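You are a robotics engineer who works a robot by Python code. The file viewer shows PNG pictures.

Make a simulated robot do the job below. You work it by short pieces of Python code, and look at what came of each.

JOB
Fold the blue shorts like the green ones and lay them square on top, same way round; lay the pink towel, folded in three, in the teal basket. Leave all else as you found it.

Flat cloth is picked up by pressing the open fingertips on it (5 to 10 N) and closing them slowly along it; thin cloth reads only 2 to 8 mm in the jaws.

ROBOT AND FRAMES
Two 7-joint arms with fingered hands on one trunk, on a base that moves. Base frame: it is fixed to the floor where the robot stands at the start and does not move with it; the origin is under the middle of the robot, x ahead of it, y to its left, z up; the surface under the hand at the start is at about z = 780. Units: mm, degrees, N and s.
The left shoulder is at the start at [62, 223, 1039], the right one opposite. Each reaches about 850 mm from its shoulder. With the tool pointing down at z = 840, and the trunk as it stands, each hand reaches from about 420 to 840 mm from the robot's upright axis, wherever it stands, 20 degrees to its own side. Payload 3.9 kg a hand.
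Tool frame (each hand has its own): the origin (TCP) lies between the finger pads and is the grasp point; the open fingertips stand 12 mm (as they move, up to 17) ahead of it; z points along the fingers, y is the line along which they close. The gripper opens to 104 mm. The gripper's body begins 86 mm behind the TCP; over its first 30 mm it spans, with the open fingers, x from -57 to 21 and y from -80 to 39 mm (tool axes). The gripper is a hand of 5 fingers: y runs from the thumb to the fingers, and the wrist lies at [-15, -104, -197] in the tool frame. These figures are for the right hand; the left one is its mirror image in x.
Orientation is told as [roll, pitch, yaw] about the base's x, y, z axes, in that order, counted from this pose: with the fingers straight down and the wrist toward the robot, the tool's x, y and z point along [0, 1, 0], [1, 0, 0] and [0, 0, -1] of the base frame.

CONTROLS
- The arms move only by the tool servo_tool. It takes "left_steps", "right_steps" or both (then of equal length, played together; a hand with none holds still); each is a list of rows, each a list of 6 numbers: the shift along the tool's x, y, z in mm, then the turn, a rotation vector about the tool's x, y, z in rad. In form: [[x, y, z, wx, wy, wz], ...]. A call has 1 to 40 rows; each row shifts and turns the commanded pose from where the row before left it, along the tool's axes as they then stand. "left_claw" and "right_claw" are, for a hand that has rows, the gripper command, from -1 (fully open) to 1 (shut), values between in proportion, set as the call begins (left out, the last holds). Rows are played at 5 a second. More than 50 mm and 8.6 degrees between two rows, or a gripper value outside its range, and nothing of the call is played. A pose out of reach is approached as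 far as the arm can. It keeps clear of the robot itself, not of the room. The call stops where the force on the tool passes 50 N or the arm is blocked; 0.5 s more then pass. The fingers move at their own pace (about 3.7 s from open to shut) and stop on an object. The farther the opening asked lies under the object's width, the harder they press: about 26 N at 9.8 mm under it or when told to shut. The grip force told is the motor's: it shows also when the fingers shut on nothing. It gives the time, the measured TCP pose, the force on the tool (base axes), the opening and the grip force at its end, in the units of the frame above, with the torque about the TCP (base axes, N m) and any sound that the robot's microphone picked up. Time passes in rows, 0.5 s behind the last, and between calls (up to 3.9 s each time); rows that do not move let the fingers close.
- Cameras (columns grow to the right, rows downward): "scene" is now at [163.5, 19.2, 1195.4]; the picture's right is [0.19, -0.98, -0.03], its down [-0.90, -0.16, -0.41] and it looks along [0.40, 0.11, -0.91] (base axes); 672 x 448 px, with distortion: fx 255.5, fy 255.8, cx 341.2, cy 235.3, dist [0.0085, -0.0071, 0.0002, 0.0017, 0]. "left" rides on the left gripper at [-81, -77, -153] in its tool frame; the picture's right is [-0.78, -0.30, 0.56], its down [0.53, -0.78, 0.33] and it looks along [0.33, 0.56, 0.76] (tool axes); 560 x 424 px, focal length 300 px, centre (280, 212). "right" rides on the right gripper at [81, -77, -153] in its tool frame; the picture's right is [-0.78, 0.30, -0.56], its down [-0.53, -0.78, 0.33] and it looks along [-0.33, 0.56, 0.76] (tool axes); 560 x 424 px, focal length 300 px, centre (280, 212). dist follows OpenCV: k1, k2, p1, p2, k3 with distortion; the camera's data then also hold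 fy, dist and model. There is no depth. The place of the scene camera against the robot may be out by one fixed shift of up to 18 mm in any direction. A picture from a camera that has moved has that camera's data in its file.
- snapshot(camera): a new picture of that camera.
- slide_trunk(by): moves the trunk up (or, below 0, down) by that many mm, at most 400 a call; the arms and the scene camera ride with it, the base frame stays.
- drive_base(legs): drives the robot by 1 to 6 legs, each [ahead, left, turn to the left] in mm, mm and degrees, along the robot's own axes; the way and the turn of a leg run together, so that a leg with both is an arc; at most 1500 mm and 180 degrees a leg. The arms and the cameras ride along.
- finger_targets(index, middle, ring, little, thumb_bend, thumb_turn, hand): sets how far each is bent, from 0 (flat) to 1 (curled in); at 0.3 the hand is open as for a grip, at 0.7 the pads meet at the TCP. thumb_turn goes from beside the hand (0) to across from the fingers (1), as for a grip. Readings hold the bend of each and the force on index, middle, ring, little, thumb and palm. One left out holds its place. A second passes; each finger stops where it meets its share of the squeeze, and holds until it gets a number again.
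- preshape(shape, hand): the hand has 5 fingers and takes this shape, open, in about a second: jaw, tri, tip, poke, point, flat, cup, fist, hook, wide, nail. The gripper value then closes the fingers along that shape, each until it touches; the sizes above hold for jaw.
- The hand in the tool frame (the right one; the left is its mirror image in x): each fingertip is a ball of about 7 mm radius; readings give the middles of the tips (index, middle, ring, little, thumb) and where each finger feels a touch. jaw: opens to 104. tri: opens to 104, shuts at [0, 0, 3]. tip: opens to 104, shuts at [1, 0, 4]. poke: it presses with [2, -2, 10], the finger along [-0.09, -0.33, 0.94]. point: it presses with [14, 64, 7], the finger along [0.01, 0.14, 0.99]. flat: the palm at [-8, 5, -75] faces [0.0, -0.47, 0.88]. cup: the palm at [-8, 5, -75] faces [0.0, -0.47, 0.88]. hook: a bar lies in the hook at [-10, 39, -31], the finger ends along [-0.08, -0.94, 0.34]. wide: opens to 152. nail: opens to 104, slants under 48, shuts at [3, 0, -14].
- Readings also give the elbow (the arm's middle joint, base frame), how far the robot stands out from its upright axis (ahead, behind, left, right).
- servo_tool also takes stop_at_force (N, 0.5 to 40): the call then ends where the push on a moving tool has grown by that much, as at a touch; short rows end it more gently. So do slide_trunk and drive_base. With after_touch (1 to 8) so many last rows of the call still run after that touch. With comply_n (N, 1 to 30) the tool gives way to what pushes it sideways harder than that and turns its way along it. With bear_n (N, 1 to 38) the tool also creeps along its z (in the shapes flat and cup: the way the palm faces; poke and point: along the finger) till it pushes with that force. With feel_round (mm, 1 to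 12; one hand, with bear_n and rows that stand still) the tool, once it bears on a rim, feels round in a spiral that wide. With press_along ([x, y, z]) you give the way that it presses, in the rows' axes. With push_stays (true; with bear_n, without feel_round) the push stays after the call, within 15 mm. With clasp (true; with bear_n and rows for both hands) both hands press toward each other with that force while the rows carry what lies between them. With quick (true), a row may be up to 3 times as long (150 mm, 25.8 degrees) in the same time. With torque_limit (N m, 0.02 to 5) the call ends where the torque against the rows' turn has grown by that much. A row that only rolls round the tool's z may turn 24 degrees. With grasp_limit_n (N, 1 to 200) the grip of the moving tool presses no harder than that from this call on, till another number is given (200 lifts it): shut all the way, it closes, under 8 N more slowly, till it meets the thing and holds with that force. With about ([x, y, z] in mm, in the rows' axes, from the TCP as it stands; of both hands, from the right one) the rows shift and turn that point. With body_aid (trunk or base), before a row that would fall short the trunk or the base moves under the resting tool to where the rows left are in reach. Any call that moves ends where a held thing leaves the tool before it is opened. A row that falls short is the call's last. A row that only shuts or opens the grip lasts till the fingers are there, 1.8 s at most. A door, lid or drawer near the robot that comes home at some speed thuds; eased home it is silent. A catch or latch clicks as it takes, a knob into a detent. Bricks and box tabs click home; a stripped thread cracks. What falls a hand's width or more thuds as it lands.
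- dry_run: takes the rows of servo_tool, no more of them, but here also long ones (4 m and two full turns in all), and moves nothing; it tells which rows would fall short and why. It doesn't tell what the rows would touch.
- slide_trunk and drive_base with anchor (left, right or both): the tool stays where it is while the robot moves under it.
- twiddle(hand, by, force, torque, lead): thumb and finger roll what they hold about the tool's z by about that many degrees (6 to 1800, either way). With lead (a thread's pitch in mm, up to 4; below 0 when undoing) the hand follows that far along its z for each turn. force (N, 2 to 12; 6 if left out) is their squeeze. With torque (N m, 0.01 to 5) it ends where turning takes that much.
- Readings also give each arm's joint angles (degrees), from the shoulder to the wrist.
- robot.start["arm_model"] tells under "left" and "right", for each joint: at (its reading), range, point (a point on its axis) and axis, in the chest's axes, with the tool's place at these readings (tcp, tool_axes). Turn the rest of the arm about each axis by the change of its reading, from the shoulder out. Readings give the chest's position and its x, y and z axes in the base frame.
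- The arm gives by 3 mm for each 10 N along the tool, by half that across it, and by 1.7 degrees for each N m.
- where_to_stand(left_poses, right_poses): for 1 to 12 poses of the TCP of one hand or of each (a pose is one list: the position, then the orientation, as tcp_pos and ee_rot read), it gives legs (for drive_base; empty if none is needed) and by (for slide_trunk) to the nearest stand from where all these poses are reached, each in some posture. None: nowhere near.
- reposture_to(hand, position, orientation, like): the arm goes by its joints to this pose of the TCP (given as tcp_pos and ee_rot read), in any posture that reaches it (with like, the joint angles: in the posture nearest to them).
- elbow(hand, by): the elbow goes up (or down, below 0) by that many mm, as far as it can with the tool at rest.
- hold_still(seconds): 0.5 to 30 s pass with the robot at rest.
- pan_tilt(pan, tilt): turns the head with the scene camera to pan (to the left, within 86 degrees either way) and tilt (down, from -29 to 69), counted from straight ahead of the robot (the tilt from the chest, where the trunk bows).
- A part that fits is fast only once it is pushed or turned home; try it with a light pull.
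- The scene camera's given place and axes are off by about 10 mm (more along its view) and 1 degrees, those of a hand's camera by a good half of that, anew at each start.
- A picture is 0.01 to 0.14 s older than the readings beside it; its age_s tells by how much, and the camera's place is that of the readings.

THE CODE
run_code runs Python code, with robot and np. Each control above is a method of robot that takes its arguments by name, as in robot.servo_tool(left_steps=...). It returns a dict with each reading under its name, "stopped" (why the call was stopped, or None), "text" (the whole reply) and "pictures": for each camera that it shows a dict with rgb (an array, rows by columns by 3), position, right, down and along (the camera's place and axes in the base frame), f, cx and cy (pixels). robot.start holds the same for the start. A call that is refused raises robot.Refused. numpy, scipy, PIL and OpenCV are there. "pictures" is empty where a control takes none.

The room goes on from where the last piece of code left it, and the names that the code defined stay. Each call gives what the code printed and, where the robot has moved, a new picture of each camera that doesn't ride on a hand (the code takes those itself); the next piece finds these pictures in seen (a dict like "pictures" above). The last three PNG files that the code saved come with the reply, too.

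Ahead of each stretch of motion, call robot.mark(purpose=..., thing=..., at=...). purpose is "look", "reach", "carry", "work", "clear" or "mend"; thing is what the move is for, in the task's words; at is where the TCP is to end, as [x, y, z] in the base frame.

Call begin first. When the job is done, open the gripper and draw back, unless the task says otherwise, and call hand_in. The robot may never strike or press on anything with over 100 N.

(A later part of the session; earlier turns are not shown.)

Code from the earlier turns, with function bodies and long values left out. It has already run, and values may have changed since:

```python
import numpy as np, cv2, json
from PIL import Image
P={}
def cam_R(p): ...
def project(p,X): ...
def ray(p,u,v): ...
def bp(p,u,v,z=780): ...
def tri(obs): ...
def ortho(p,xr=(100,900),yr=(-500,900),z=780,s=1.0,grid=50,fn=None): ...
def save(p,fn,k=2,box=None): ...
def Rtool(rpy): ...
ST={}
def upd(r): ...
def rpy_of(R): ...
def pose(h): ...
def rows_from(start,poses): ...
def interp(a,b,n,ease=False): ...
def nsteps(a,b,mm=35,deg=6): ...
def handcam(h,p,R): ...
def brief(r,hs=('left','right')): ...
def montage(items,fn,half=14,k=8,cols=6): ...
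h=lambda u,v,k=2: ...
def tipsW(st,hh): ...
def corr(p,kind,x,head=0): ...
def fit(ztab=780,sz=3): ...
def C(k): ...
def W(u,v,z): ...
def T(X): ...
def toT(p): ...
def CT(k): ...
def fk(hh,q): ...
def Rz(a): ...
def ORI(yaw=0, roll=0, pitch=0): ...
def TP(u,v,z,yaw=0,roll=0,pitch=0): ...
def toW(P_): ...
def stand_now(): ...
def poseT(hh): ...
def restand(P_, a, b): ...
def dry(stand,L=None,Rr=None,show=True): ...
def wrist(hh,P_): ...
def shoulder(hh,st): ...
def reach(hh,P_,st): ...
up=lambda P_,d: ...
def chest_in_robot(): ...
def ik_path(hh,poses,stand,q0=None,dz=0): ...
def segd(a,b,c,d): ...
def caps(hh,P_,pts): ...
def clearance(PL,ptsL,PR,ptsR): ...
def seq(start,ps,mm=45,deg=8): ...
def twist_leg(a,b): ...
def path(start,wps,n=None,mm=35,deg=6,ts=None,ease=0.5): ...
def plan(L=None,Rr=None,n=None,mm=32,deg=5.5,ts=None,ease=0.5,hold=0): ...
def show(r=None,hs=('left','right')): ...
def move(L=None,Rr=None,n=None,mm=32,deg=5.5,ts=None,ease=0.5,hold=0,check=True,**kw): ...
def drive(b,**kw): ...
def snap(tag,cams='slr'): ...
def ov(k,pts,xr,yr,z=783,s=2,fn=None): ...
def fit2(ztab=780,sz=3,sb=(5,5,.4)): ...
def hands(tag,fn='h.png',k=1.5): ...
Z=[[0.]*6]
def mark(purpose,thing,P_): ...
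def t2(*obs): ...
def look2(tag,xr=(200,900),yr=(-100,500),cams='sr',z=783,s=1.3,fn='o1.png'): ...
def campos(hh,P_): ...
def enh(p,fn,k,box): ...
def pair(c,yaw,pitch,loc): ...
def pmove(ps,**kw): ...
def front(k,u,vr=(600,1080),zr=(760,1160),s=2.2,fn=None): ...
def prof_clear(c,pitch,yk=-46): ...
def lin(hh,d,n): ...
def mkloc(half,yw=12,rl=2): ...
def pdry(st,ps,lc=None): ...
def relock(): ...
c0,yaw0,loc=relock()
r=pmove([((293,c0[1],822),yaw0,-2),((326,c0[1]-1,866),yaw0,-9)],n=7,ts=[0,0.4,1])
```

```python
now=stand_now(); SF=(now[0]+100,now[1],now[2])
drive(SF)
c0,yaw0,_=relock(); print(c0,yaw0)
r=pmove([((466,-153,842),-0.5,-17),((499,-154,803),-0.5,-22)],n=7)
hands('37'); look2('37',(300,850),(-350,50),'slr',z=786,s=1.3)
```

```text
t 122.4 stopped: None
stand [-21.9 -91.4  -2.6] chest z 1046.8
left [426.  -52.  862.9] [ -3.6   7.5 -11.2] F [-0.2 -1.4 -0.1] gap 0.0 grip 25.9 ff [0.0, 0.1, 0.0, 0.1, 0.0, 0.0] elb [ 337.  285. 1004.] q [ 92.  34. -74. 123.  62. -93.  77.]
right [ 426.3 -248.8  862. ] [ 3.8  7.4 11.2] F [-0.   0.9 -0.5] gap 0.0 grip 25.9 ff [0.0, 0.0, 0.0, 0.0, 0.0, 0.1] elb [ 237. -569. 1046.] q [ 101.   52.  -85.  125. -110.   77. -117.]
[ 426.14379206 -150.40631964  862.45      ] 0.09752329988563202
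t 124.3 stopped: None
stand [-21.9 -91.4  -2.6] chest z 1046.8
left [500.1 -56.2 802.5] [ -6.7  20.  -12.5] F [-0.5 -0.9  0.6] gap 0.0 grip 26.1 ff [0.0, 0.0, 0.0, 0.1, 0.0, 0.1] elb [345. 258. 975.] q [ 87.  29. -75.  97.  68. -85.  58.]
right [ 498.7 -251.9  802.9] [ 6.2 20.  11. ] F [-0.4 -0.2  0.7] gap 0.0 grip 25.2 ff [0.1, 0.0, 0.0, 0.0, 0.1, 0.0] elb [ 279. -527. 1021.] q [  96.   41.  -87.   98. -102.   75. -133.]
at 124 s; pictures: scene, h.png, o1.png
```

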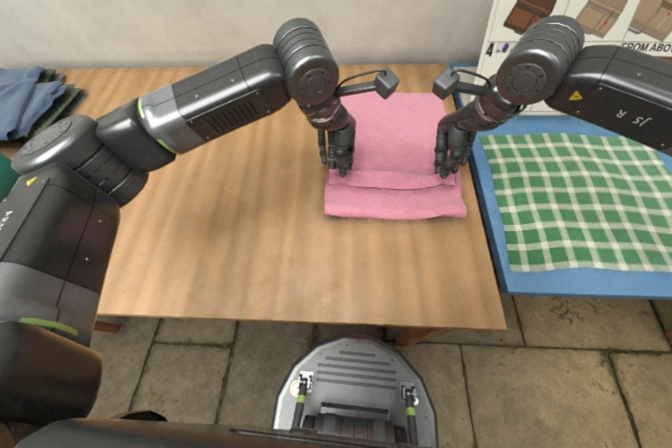

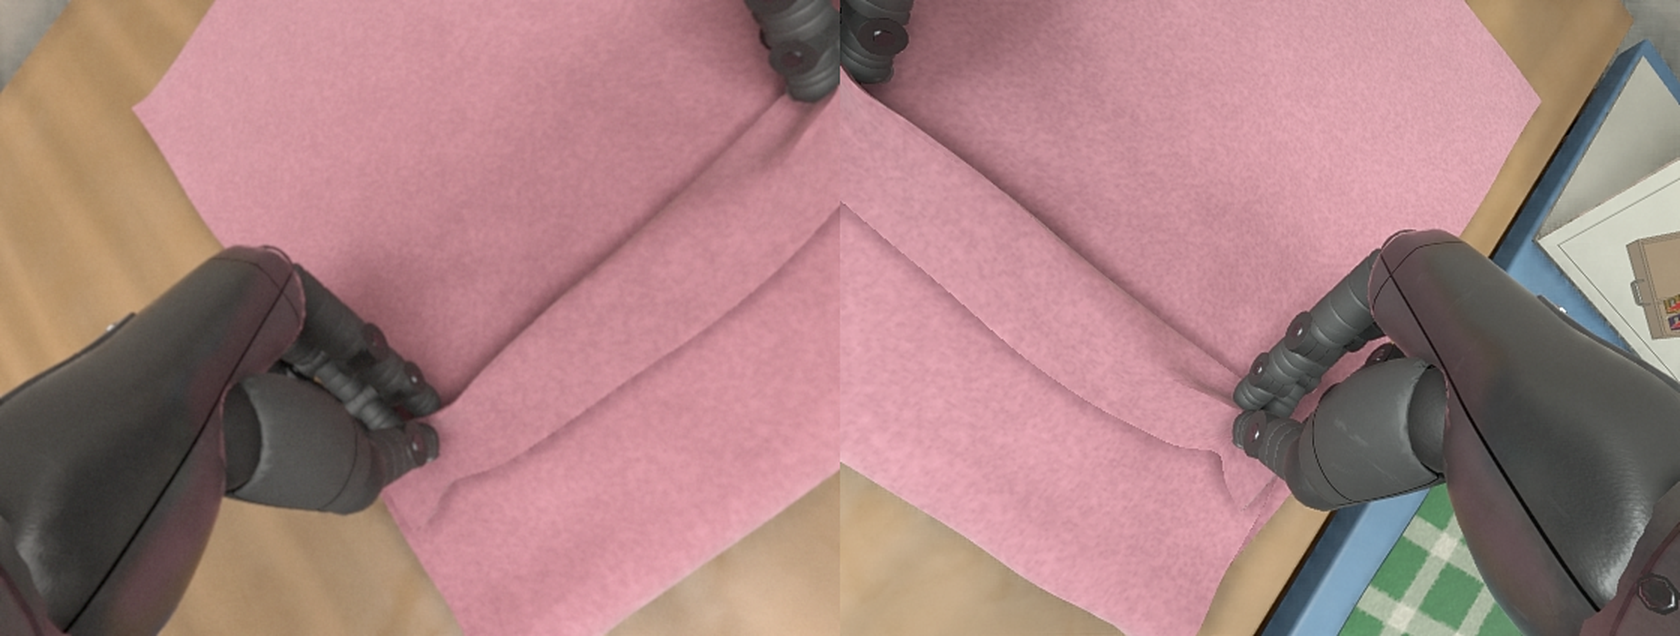

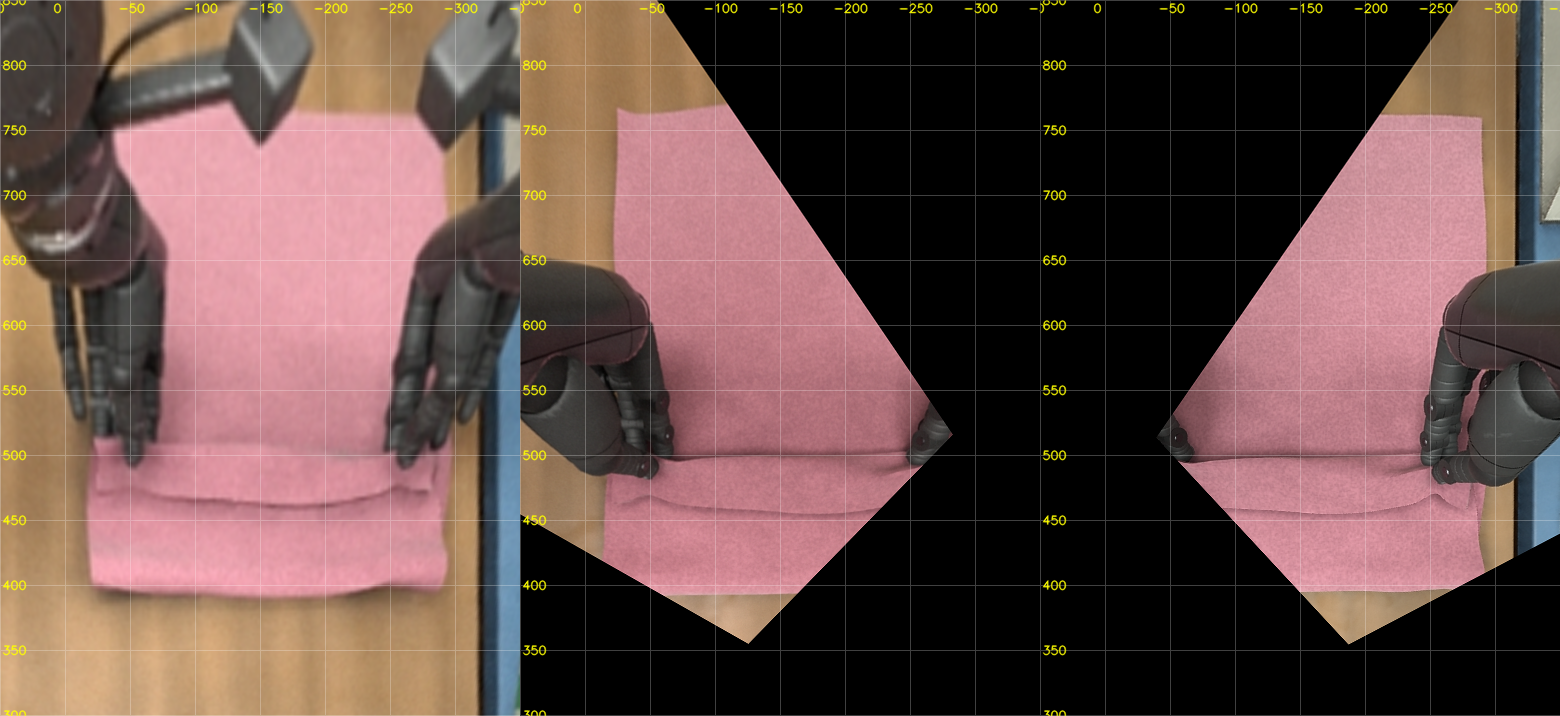

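```python
r=pmove([((516,-155,803),-0.5,-20)],n=3)
if r and not r['stopped']:
    q=[pair(*p,loc) for p in [((514,-155,802),-0.5,-6),((512,-155,800.5),-0.5,1),((570,-156,800.5),-0.5,1),((628,-157,801),-0.5,1),((665,-157,822),-0.5,1)]]
    st=plan([a[0] for a in q],[a[1] for a in q],n=25,ts=[0,0.16,0.34,0.58,0.82,1],ease=0.0)
    t=robot.dry_run(**st)['text']; print(t[:60])
    if 'fall short' not in t:
        mark('work','pink towel, brush the folded end flat',q[-1][0])
        r=upd(robot.servo_tool(**st,left_claw=0.08,right_claw=0.08)); show(r)
hands('38'); look2('38',(300,850),(-350,50),'slr',z=786,s=1.3)
```

```text
t 125.4 stopped: None
stand [-21.9 -91.4  -2.6] chest z 1046.8
left [516.9 -57.  803.1] [ -6.2  18.2 -12.3] F [-0.7 -1.   0.5] gap 0.0 grip 25.9 ff [0.0, 0.0, 0.1, 0.0, 0.0, 0.1] elb [348. 254. 976.] q [ 87.  28. -75.  94.  66. -84.  57.]
right [ 515.3 -252.7  803.5] [ 6.1 18.  11.1] F [-0.3  0.3  0.5] gap 0.0 grip 25.9 ff [0.0, 0.1, 0.0, 0.0, 0.1, 0.0] elb [ 282. -524. 1020.] q [  96.   40.  -87.   96. -103.   73. -134.]
every row is in reach
left fingertips at the last pose, as n
t 130.9 stopped: None
stand [-21.9 -91.4  -2.6] chest z 1046.0
left [666.5 -59.  822. ] [ -1.8  -2.2 -11.6] F [-0.4 -0.4  0. ] gap 47.4 grip 0.1 ff [0.0, 0.0, 0.0, 0.0, 0.0, 0.0] elb [364. 216. 991.] q [ 91.  21. -78.  74.  52. -66.  47.]
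right [ 663.5 -255.2  821.6] [ 1.6 -2.6 10.5] F [ 0.   0.  -0.3] gap 47.6 grip 0.0 ff [0.0, 0.0, 0.0, 0.0, 0.0, 0.0] elb [ 312. -481. 1018.] q [  96.   31.  -87.   75. -116.   56. -142.]
at 131 s; pictures: scene, h.png, o1.png
```

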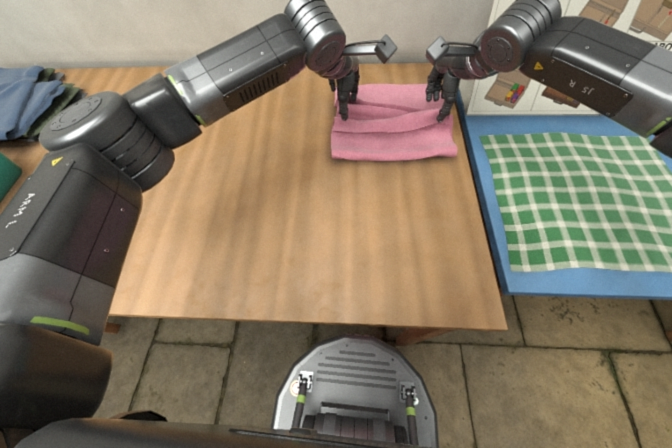

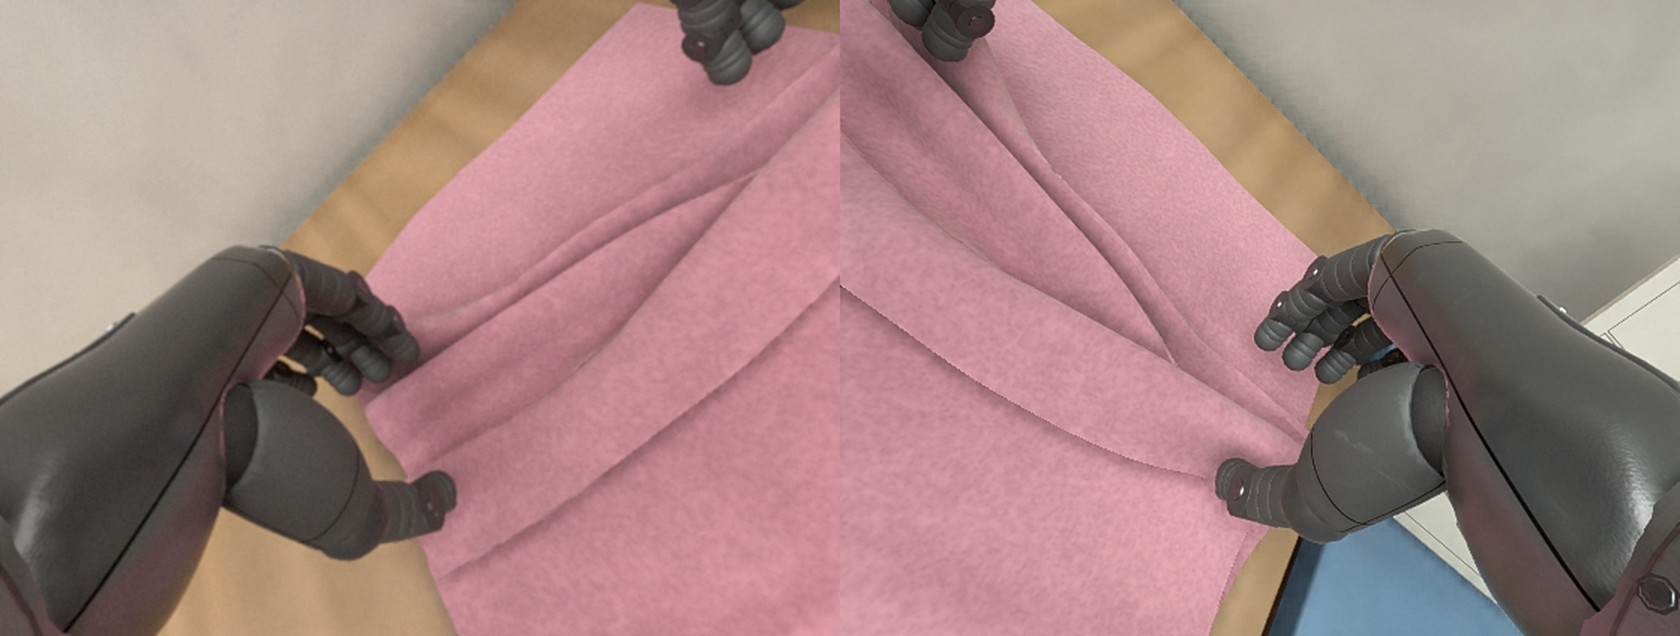

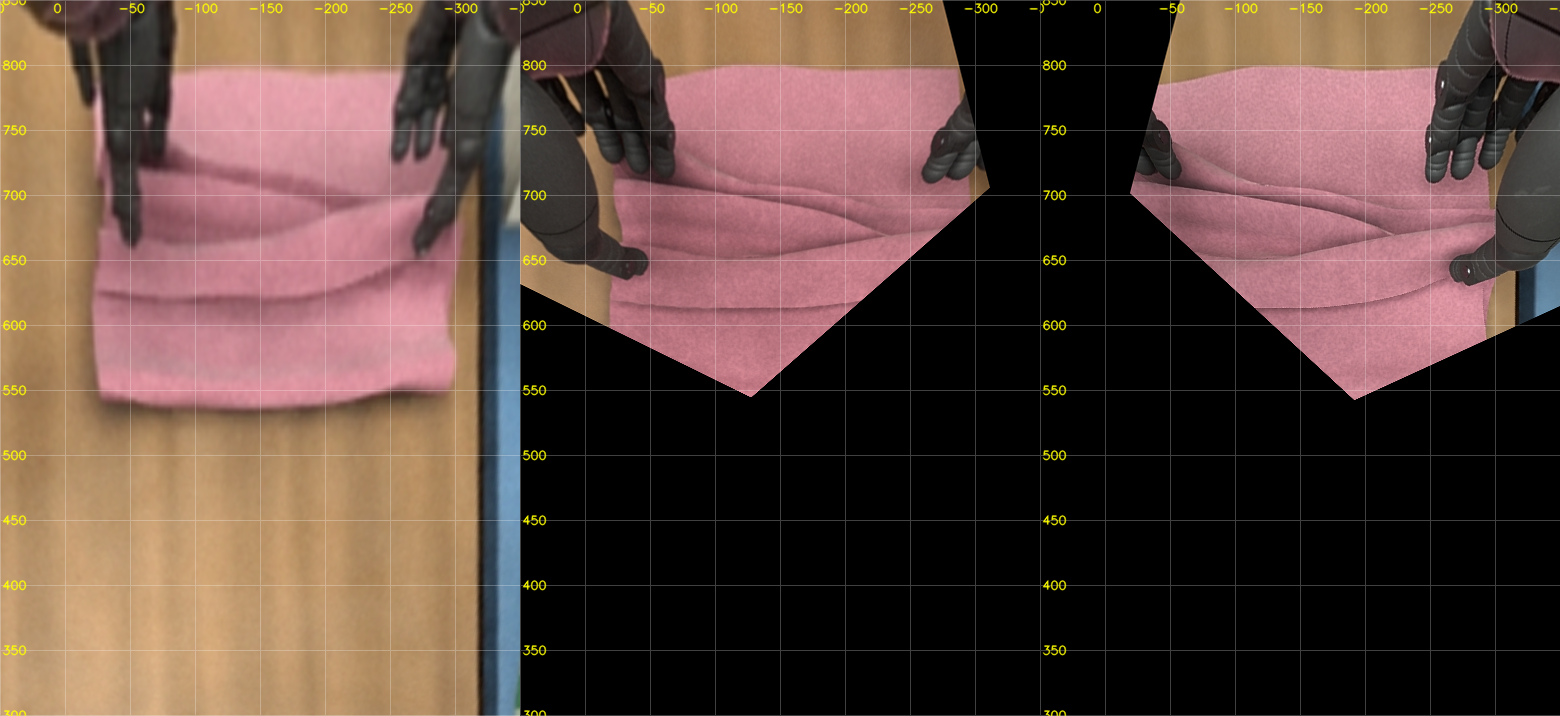

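```python
loc=mkloc(97,11)
mark('mend','pink towel, pull the rucks out',(457,-62,803))
r=pmove([((625,-159,826),0,9),((606,-159,812),0,14)],n=6)
if r and not r['stopped']:
    r=upd(robot.servo_tool(left_steps=Z*5,right_steps=Z*5,bear_n=3,press_along=None) if False else robot.servo_tool(left_steps=Z*5,right_steps=Z*5,bear_n=3)); show(r)
    snap('39')
    r=upd(robot.servo_tool(left_steps=lin('left',(-145,0,0),14),right_steps=lin('right',(-150,0,0),14),bear_n=3)); show(r)
hands('40'); look2('40',(300,850),(-350,50),'slr',z=786,s=1.3)
```

```text
t 132.5 stopped: None
stand [-21.9 -91.4  -2.6] chest z 1046.8
left [605.4 -61.8 812.3] [  1.  -15.1 -11.3] F [-0.3 -0.5 -0.2] gap 47.4 grip 0.1 ff [0.0, 0.1, 0.0, 0.0, 0.0, 0.0] elb [343. 261. 967.] q [ 86.  30. -82. 100.  30. -70.  68.]
right [ 606.4 -256.3  812.1] [ -0.3 -14.9  11.4] F [0.2 0.4 0.4] gap 47.5 grip 0.1 ff [0.0, 0.0, 0.0, 0.1, 0.0, 0.0] elb [ 268. -536.  997.] q [  90.   43.  -88.  101. -141.   53. -120.]
t 133.9 stopped: None
stand [-21.9 -91.4  -2.6] chest z 1046.9
left [606.8 -62.1 806.7] [  1.  -15.  -11.3] F [-0.6 -0.1  0.9] gap 47.6 grip 0.0 ff [0.0, 0.0, 0.0, 0.0, 0.0, 0.0] elb [342. 260. 964.] q [ 85.  29. -82.  99.  29. -69.  68.]
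right [ 607.5 -256.   807.1] [ -0.4 -14.8  11.4] F [-0.3  0.7  1.6] gap 47.7 grip 0.0 ff [0.0, 0.0, 0.0, 0.0, 0.1, 0.0] elb [ 269. -534.  994.] q [  90.   43.  -88.  100. -142.   53. -120.]
t 137.2 stopped: None
stand [-21.9 -91.4  -2.6] chest z 1047.0
left [464.7 -62.4 804.4] [  0.9 -15.1 -11.2] F [ 2.7  0.1 11.7] gap 48.7 grip 0.0 ff [0.1, 0.0, 0.1, 0.0, 0.0, 0.0] elb [323. 280. 935.] q [ 78.  33. -82. 128.  21. -90.  80.]
right [ 460.3 -255.7  804.3] [ -0.4 -15.2  11.4] F [ 3.8  0.4 11.6] gap 49.2 grip 0.0 ff [0.1, 0.0, 0.0, 0.1, 0.1, 0.0] elb [ 209. -583.  983.] q [  84.   56.  -87.  132. -154.   68. -107.]
at 137 s; pictures: scene, h.png, o1.png
```

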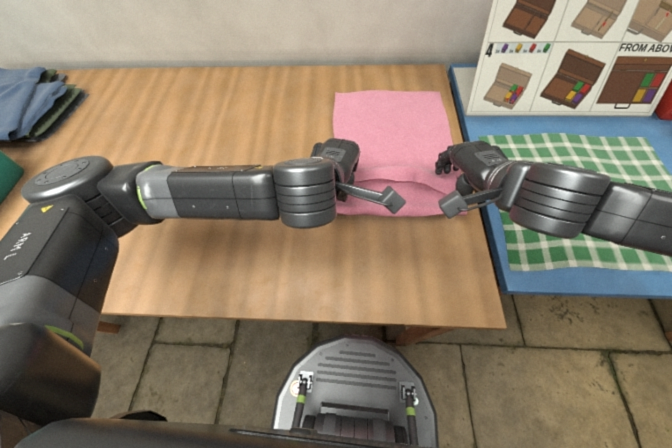

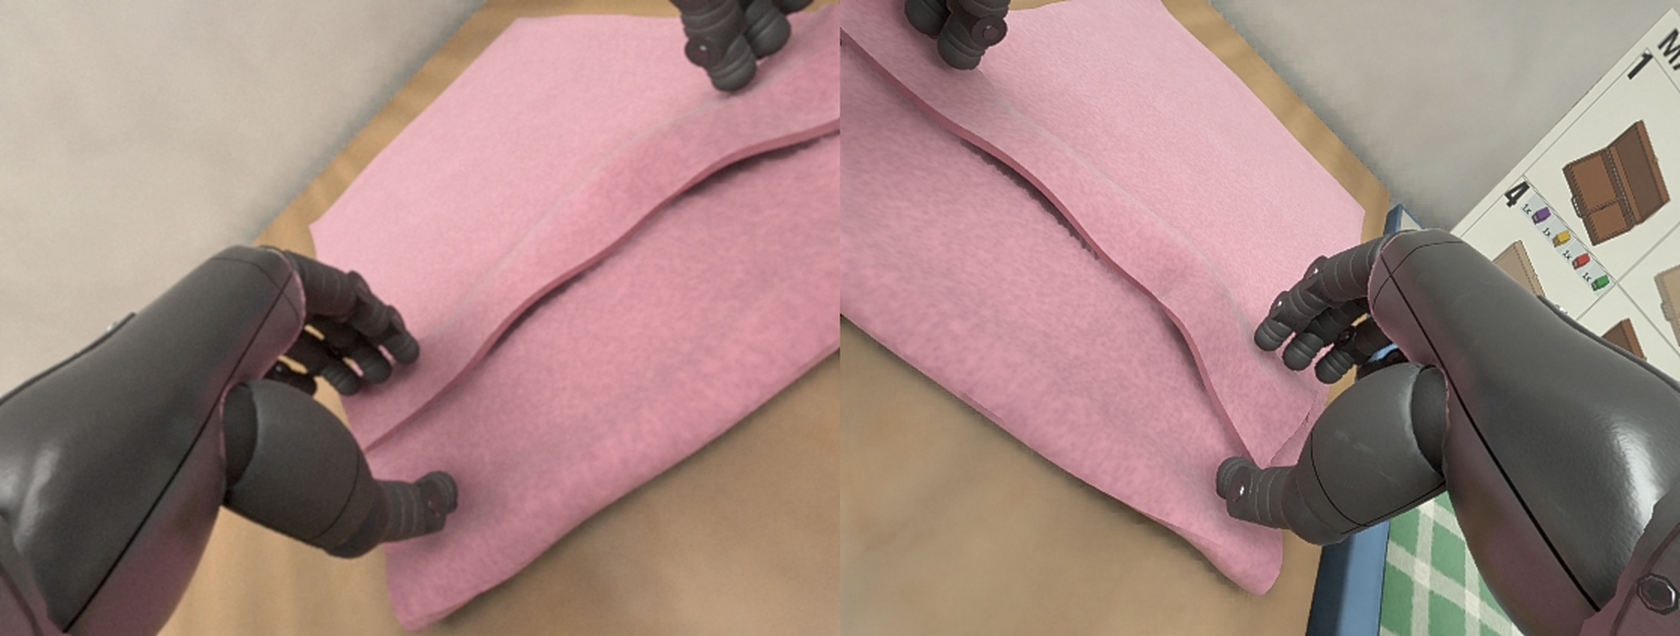

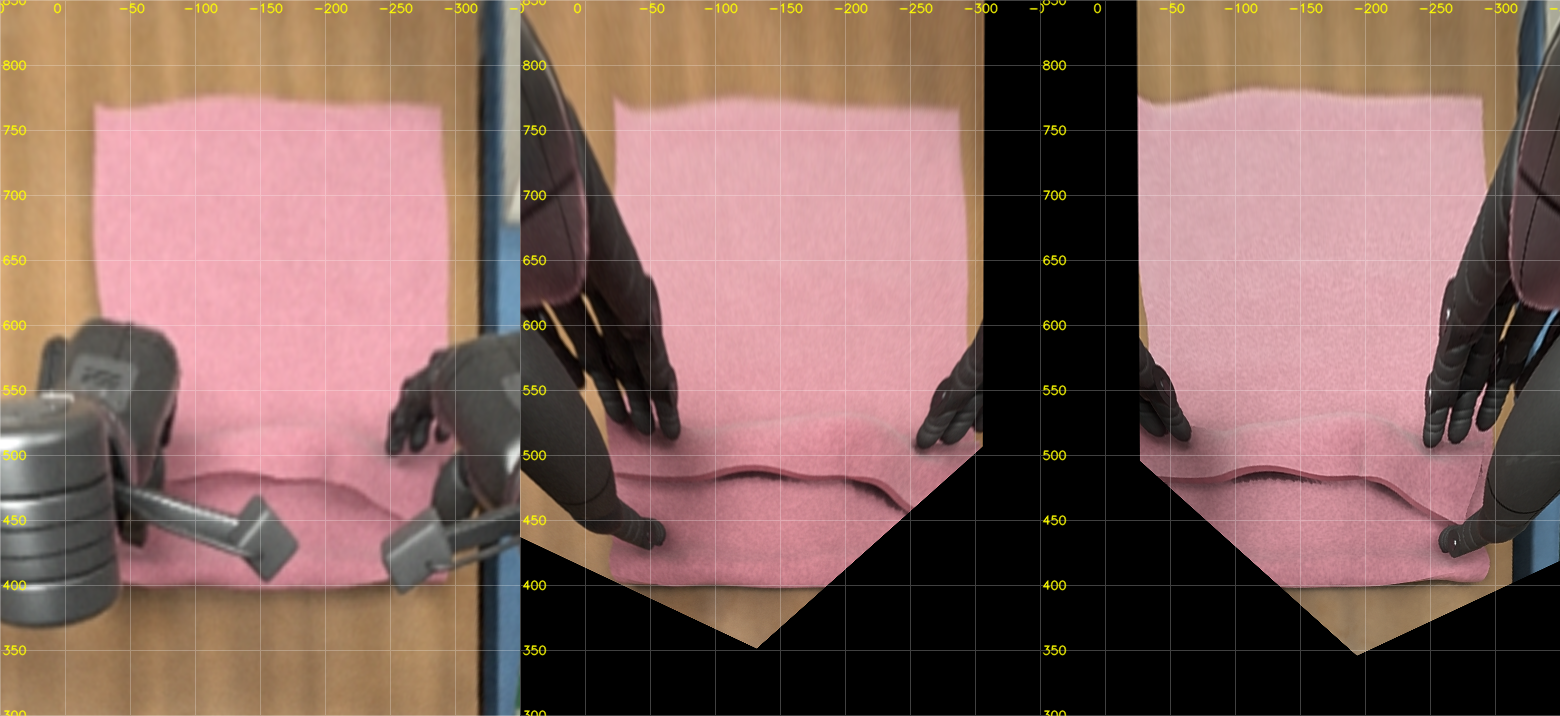

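```python
L0,R0_=poseT('left'),poseT('right')
q=[pair(*p,loc) for p in [((530,-159,836),0,5),((599,-159,808),0,0)]]
mark('mend','pink towel, regrip one third from the far edge',q[-1][0])
r=move([(L0[0]+[2,0,22],L0[1])]+[a[0] for a in q],[(R0_[0]+[2,0,22],R0_[1])]+[a[1] for a in q],n=11,ts=[0,0.25,0.6,1])
if r and not r['stopped']:
    mark('work','pink towel, pinch the fold line',(599,-62,795))
    r=upd(robot.servo_tool(left_steps=Z*7,right_steps=Z*7,bear_n=7)); show(r)
    snap('41')
    r=upd(robot.servo_tool(left_steps=Z*11,right_steps=Z*11,left_claw=1,right_claw=1,bear_n=7)); show(r)
    print(ST['left_fingertips'],ST['right_fingertips'])
hands('42'); look2('42',(300,850),(-350,50),'slr',z=786,s=1.3)
```

```text
t 140.4 stopped: None
stand [-21.9 -91.4  -2.6] chest z 1046.6
left [597.7 -62.3 802.5] [ -2.   -1.4 -11. ] F [-0.3 -0.1  0. ] gap 48.2 grip 0.0 ff [0.1, 0.0, 0.0, 0.1, 0.1, 0.0] elb [347. 244. 960.] q [ 84.  26. -74.  92.  45. -74.  57.]
right [ 598.2 -256.6  801.8] [ 1.9 -1.5 10.9] F [ 0.  -0.3 -0.2] gap 47.9 grip 0.1 ff [0.0, 0.0, 0.1, 0.0, 0.0, 0.0] elb [ 284. -518. 1001.] q [  92.   39.  -85.   92. -123.   60. -133.]
t 142.1 stopped: None
stand [-21.9 -91.4  -2.6] chest z 1046.8
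left [598.3 -63.1 794.4] [ -2.1  -1.3 -11. ] F [-1.9 -0.1  8.2] gap 48.3 grip 0.1 ff [0.0, 0.0, 0.0, 0.0, 0.0, 0.0] elb [347. 242. 955.] q [ 83.  26. -75.  90.  44. -73.  56.]
right [ 598.2 -255.9  794.7] [ 2.  -1.4 10.9] F [-0.9 -0.7  6.9] gap 48.0 grip 0.1 ff [0.0, 0.0, 0.0, 0.0, 0.0, 0.0] elb [ 285. -516.  997.] q [  91.   39.  -85.   92. -123.   59. -133.]
t 146.7 stopped: None
stand [-21.9 -91.4  -2.6] chest z 1046.8
left [598.5 -63.9 794.9] [ -2.3  -1.8 -11.1] F [-0.3 -2.4  6.9] gap 0.0 grip 25.8 ff [0.1, 0.0, 0.0, 0.1, 0.1, 0.1] elb [346. 243. 955.] q [ 83.  26. -75.  91.  44. -73.  57.]
right [ 598.8 -254.2  796.2] [ 2.  -1.6 11.1] F [-0.7  1.8  7.1] gap 0.0 grip 26.4 ff [0.0, 0.0, 0.0, 0.0, 0.0, 0.1] elb [ 286. -516.  997.] q [  91.   38.  -85.   92. -123.   59. -133.]
[[-7.8, 1.7, 4.0], [14.4, 2.7, 4.2], [27.2, 0.2, 0.3], [42.5, 1.7, -11.4], [-1.5, -11.3, 3.2]] [[6.9, 5.0, 4.9], [-13.0, 2.6, 3.2], [-28.6, 0.5, 0.3], [-42.4, 1.7, -11.8], [-0.3, -11.8, 3.0]]
at 147 s; pictures: scene, h.png, o1.png
```

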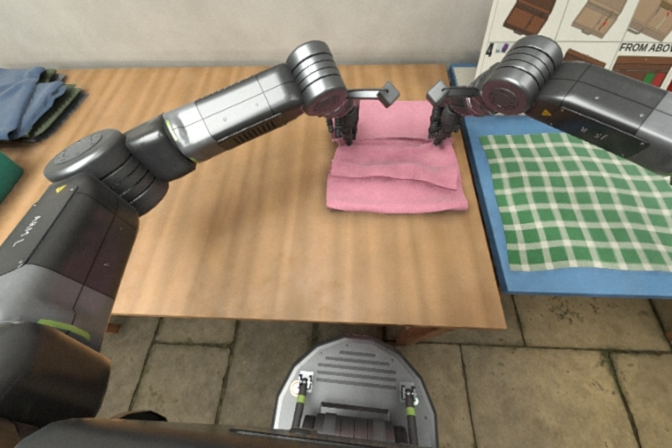

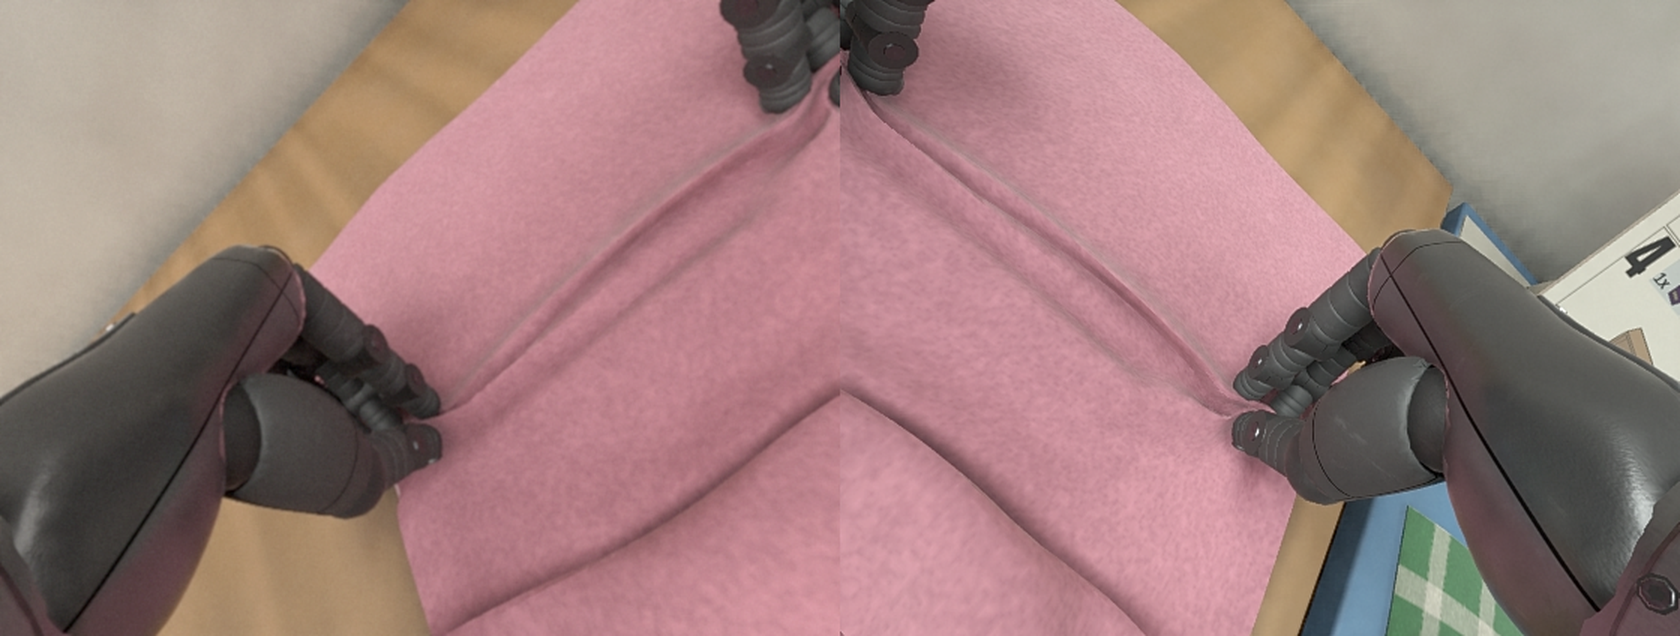

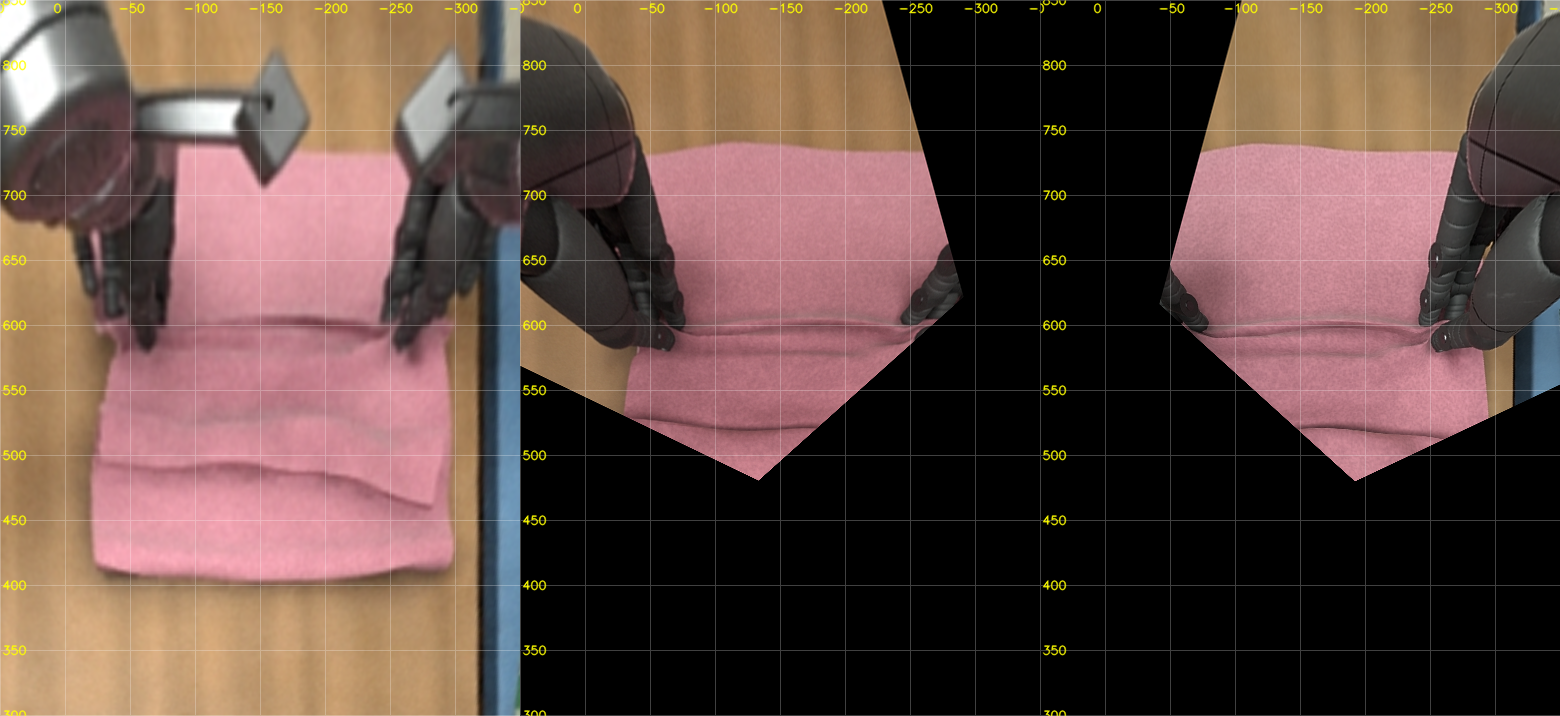

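```python
c0,yaw0,loc=relock(); print(c0,yaw0)
mark('work','pink towel, lift to fold in three',(600,-64,1172))
r=pmove([((596,-159,900),0,6),((594,-157,1050),0,18),((596,-155,1172),0,28)],n=17)
hands('43'); front('s43',596,vr=(-400,80),zr=(740,1100),s=2,fn='f.png');
```

```text
[ 598.6309087  -159.03879292  795.55      ] 0.09340727434263253
t 151.2 stopped: None
stand [-21.9 -91.4  -2.6] chest z 1047.7
left [ 597.5  -62.  1167.6] [  4.  -28.8 -12.8] F [-0.5 -0.7 -0.3] gap 0.0 grip 25.9 ff [0.0, 0.0, 0.0, 0.0, 0.0, 0.0] elb [ 353.  227. 1125.] q [114.  23. -61.  92.  47. -88.  49.]
right [ 596.  -249.5 1166.8] [ -4.  -28.7  12.4] F [ 0.2  1.3 -0.2] gap 0.0 grip 25.9 ff [0.0, 0.0, 0.1, 0.0, 0.0, 0.0] elb [ 273. -512. 1138.] q [ 120.   38.  -70.   94. -119.   74. -137.]
at 151 s; pictures: scene, h.png, f.png
```

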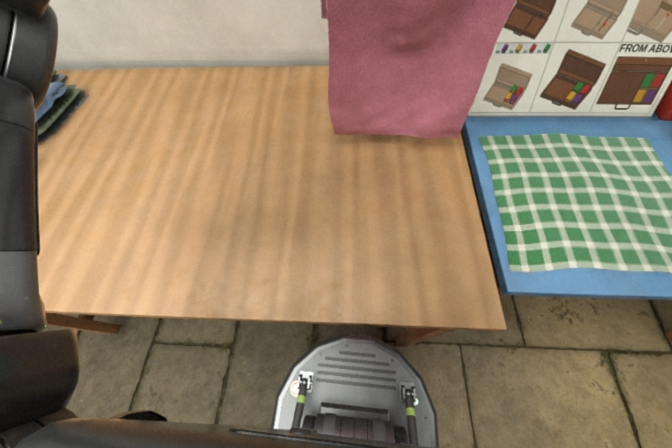

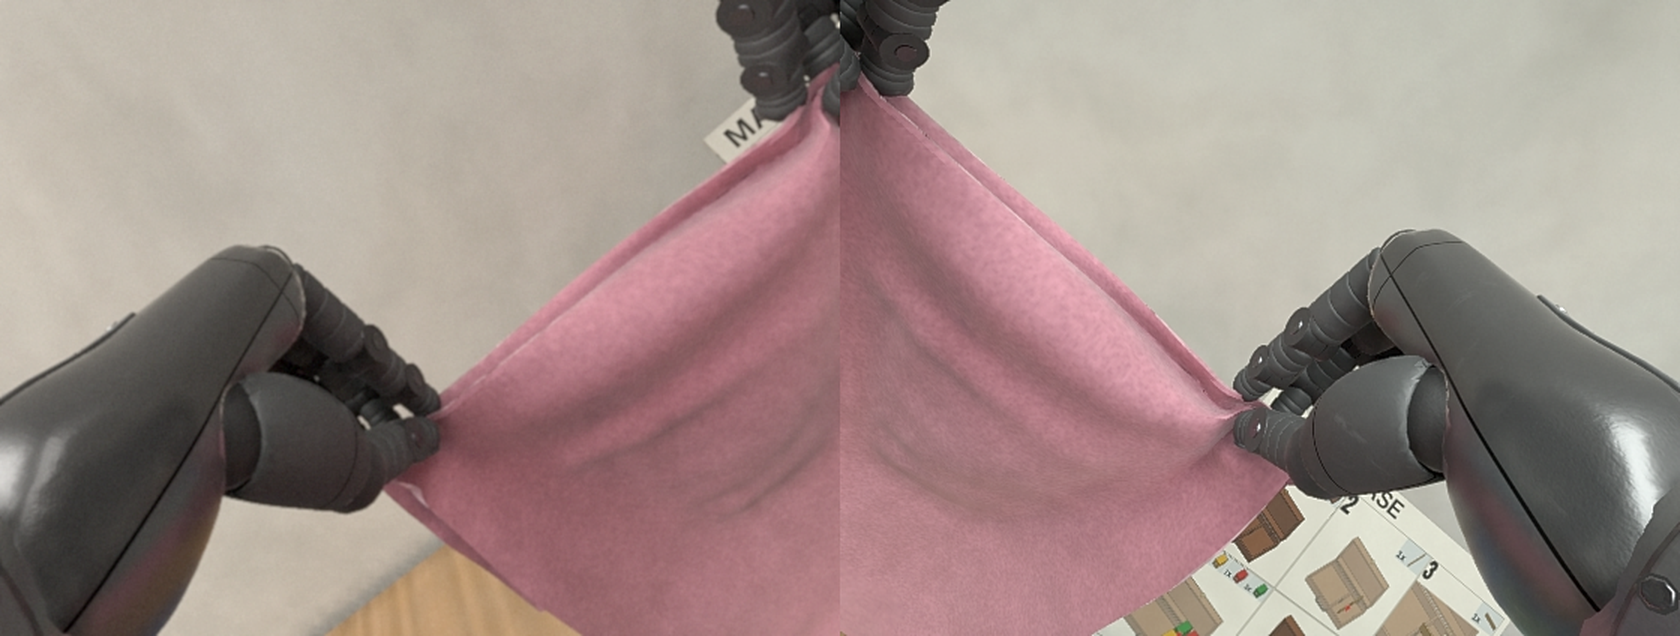

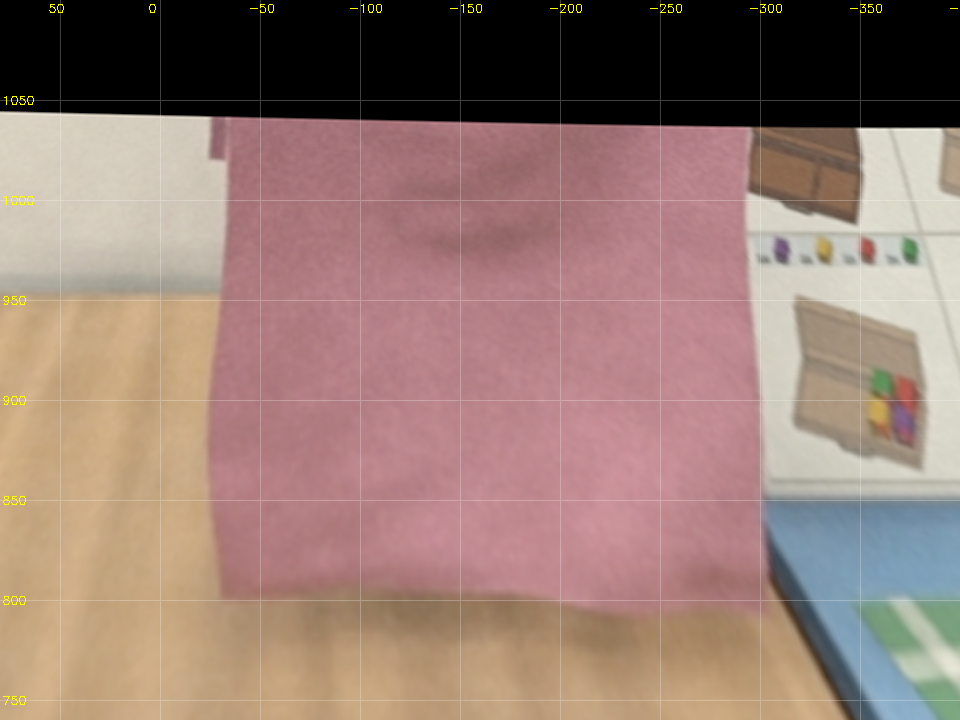

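```python
mark('work','pink towel, fold in three',(402,-50,963))
r=pmove([((592,-148,1148),0,27),((562,-146,1122),0,24),((404,-146,964),0,4)],n=15,ease=0.5)
hands('44'); look2('44',(300,750),(-350,50),'slr',z=784,s=1.3)
```

```text
t 154.7 stopped: None
stand [-21.9 -91.4  -2.6] chest z 1046.4
left [403.5 -50.  963.8] [ -1.6  -5.8 -11.2] F [-0.9 -2.9  0. ] gap 0.0 grip 26.0 ff [0.0, 0.0, 0.0, 0.1, 0.0, 0.0] elb [ 341.  282. 1069.] q [ 105.   33.  -69.  132.   65. -102.   84.]
right [ 403.6 -242.5  963.1] [ 1.1 -5.6 10.9] F [0.2 3.3 0.1] gap 0.0 grip 26.0 ff [0.0, 0.1, 0.0, 0.0, 0.0, 0.0] elb [ 228. -573. 1080.] q [ 110.   52.  -74.  135. -109.   86. -111.]
at 155 s; pictures: scene, h.png, o1.png
```

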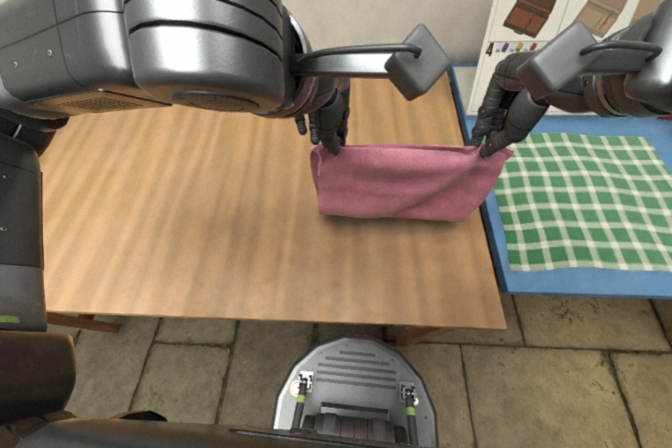

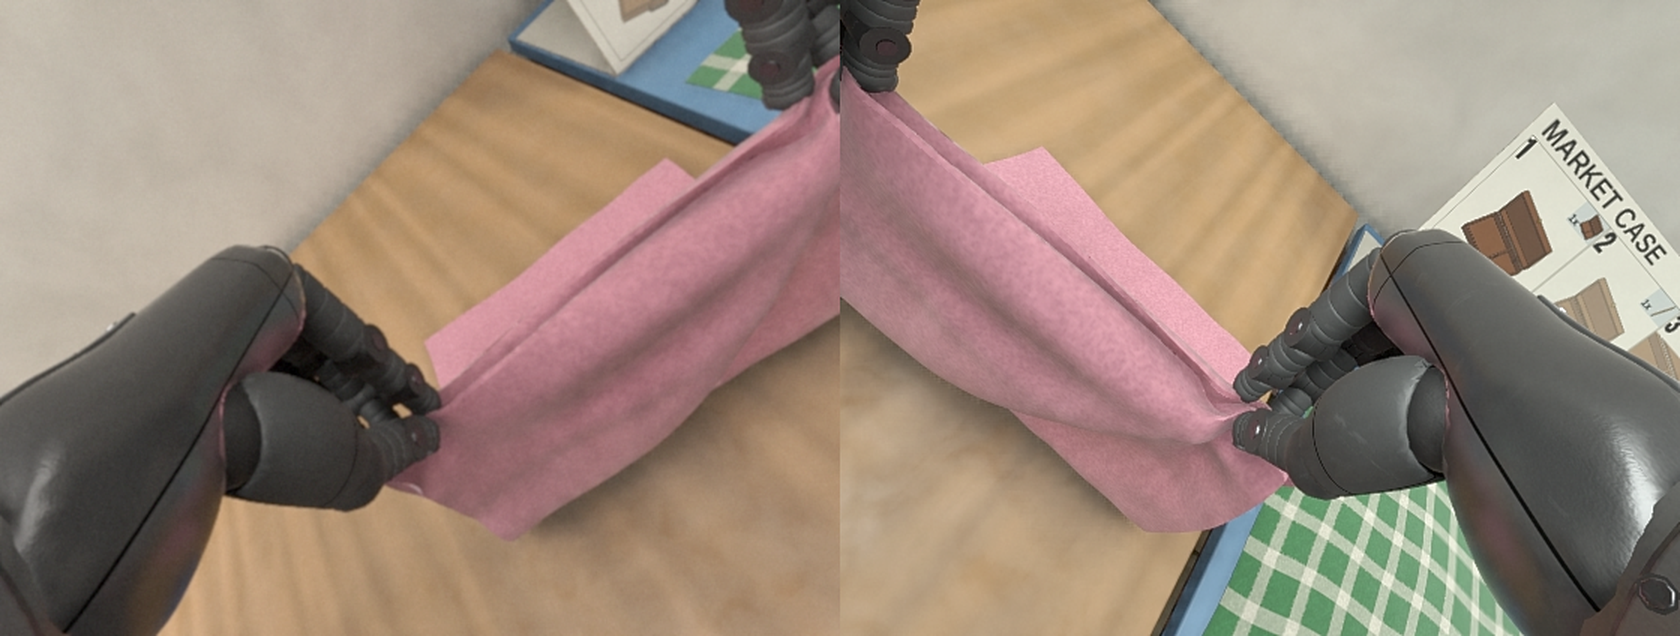

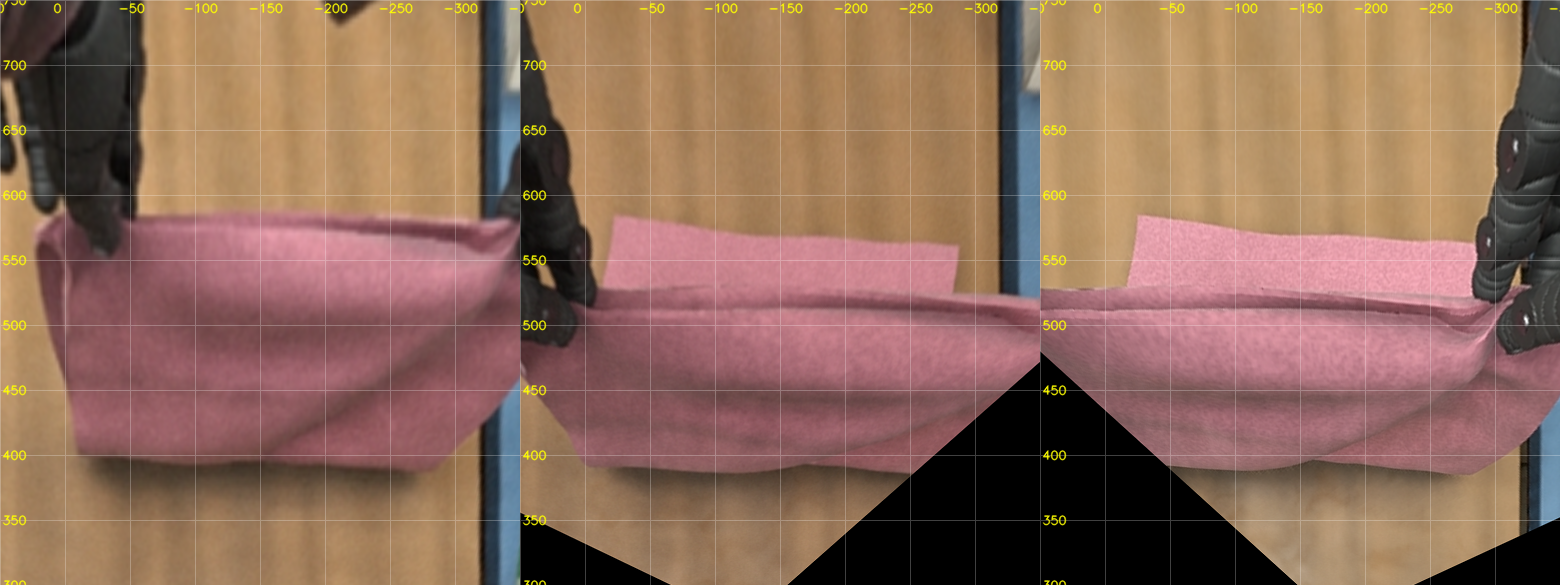

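```python
loc=[(p*[1,0.985,1],R) for p,R in loc]
r=pmove([((432,-147,948),-0.5,-2),((500,-150,880),-2,-18),((548,-152,826),-3,-30)],n=13,ease=0.5)
hands('45'); look2('45',(300,750),(-350,50),'slr',z=788,s=1.3)
```

```text
t 160.3 stopped: None
stand [-21.9 -91.4  -2.6] chest z 1047.8
left [554.2 -58.5 826. ] [ -8.7  27.4 -15.9] F [-0.5 -1.1  0.5] gap 0.0 grip 26.3 ff [0.0, 0.0, 0.0, 0.0, 0.0, 0.0] elb [365. 213. 999.] q [ 92.  21. -74.  73.  78. -88.  42.]
right [ 545.3 -244.8  826.1] [ 8.1 27.9  9.8] F [ 0.1 -0.6 -0.9] gap 0.0 grip 25.7 ff [0.0, 0.0, 0.0, 0.0, 0.1, 0.0] elb [ 313. -478. 1024.] q [  96.   30.  -82.   77.  -95.   84. -142.]
at 160 s; pictures: scene, h.png, o1.png
```

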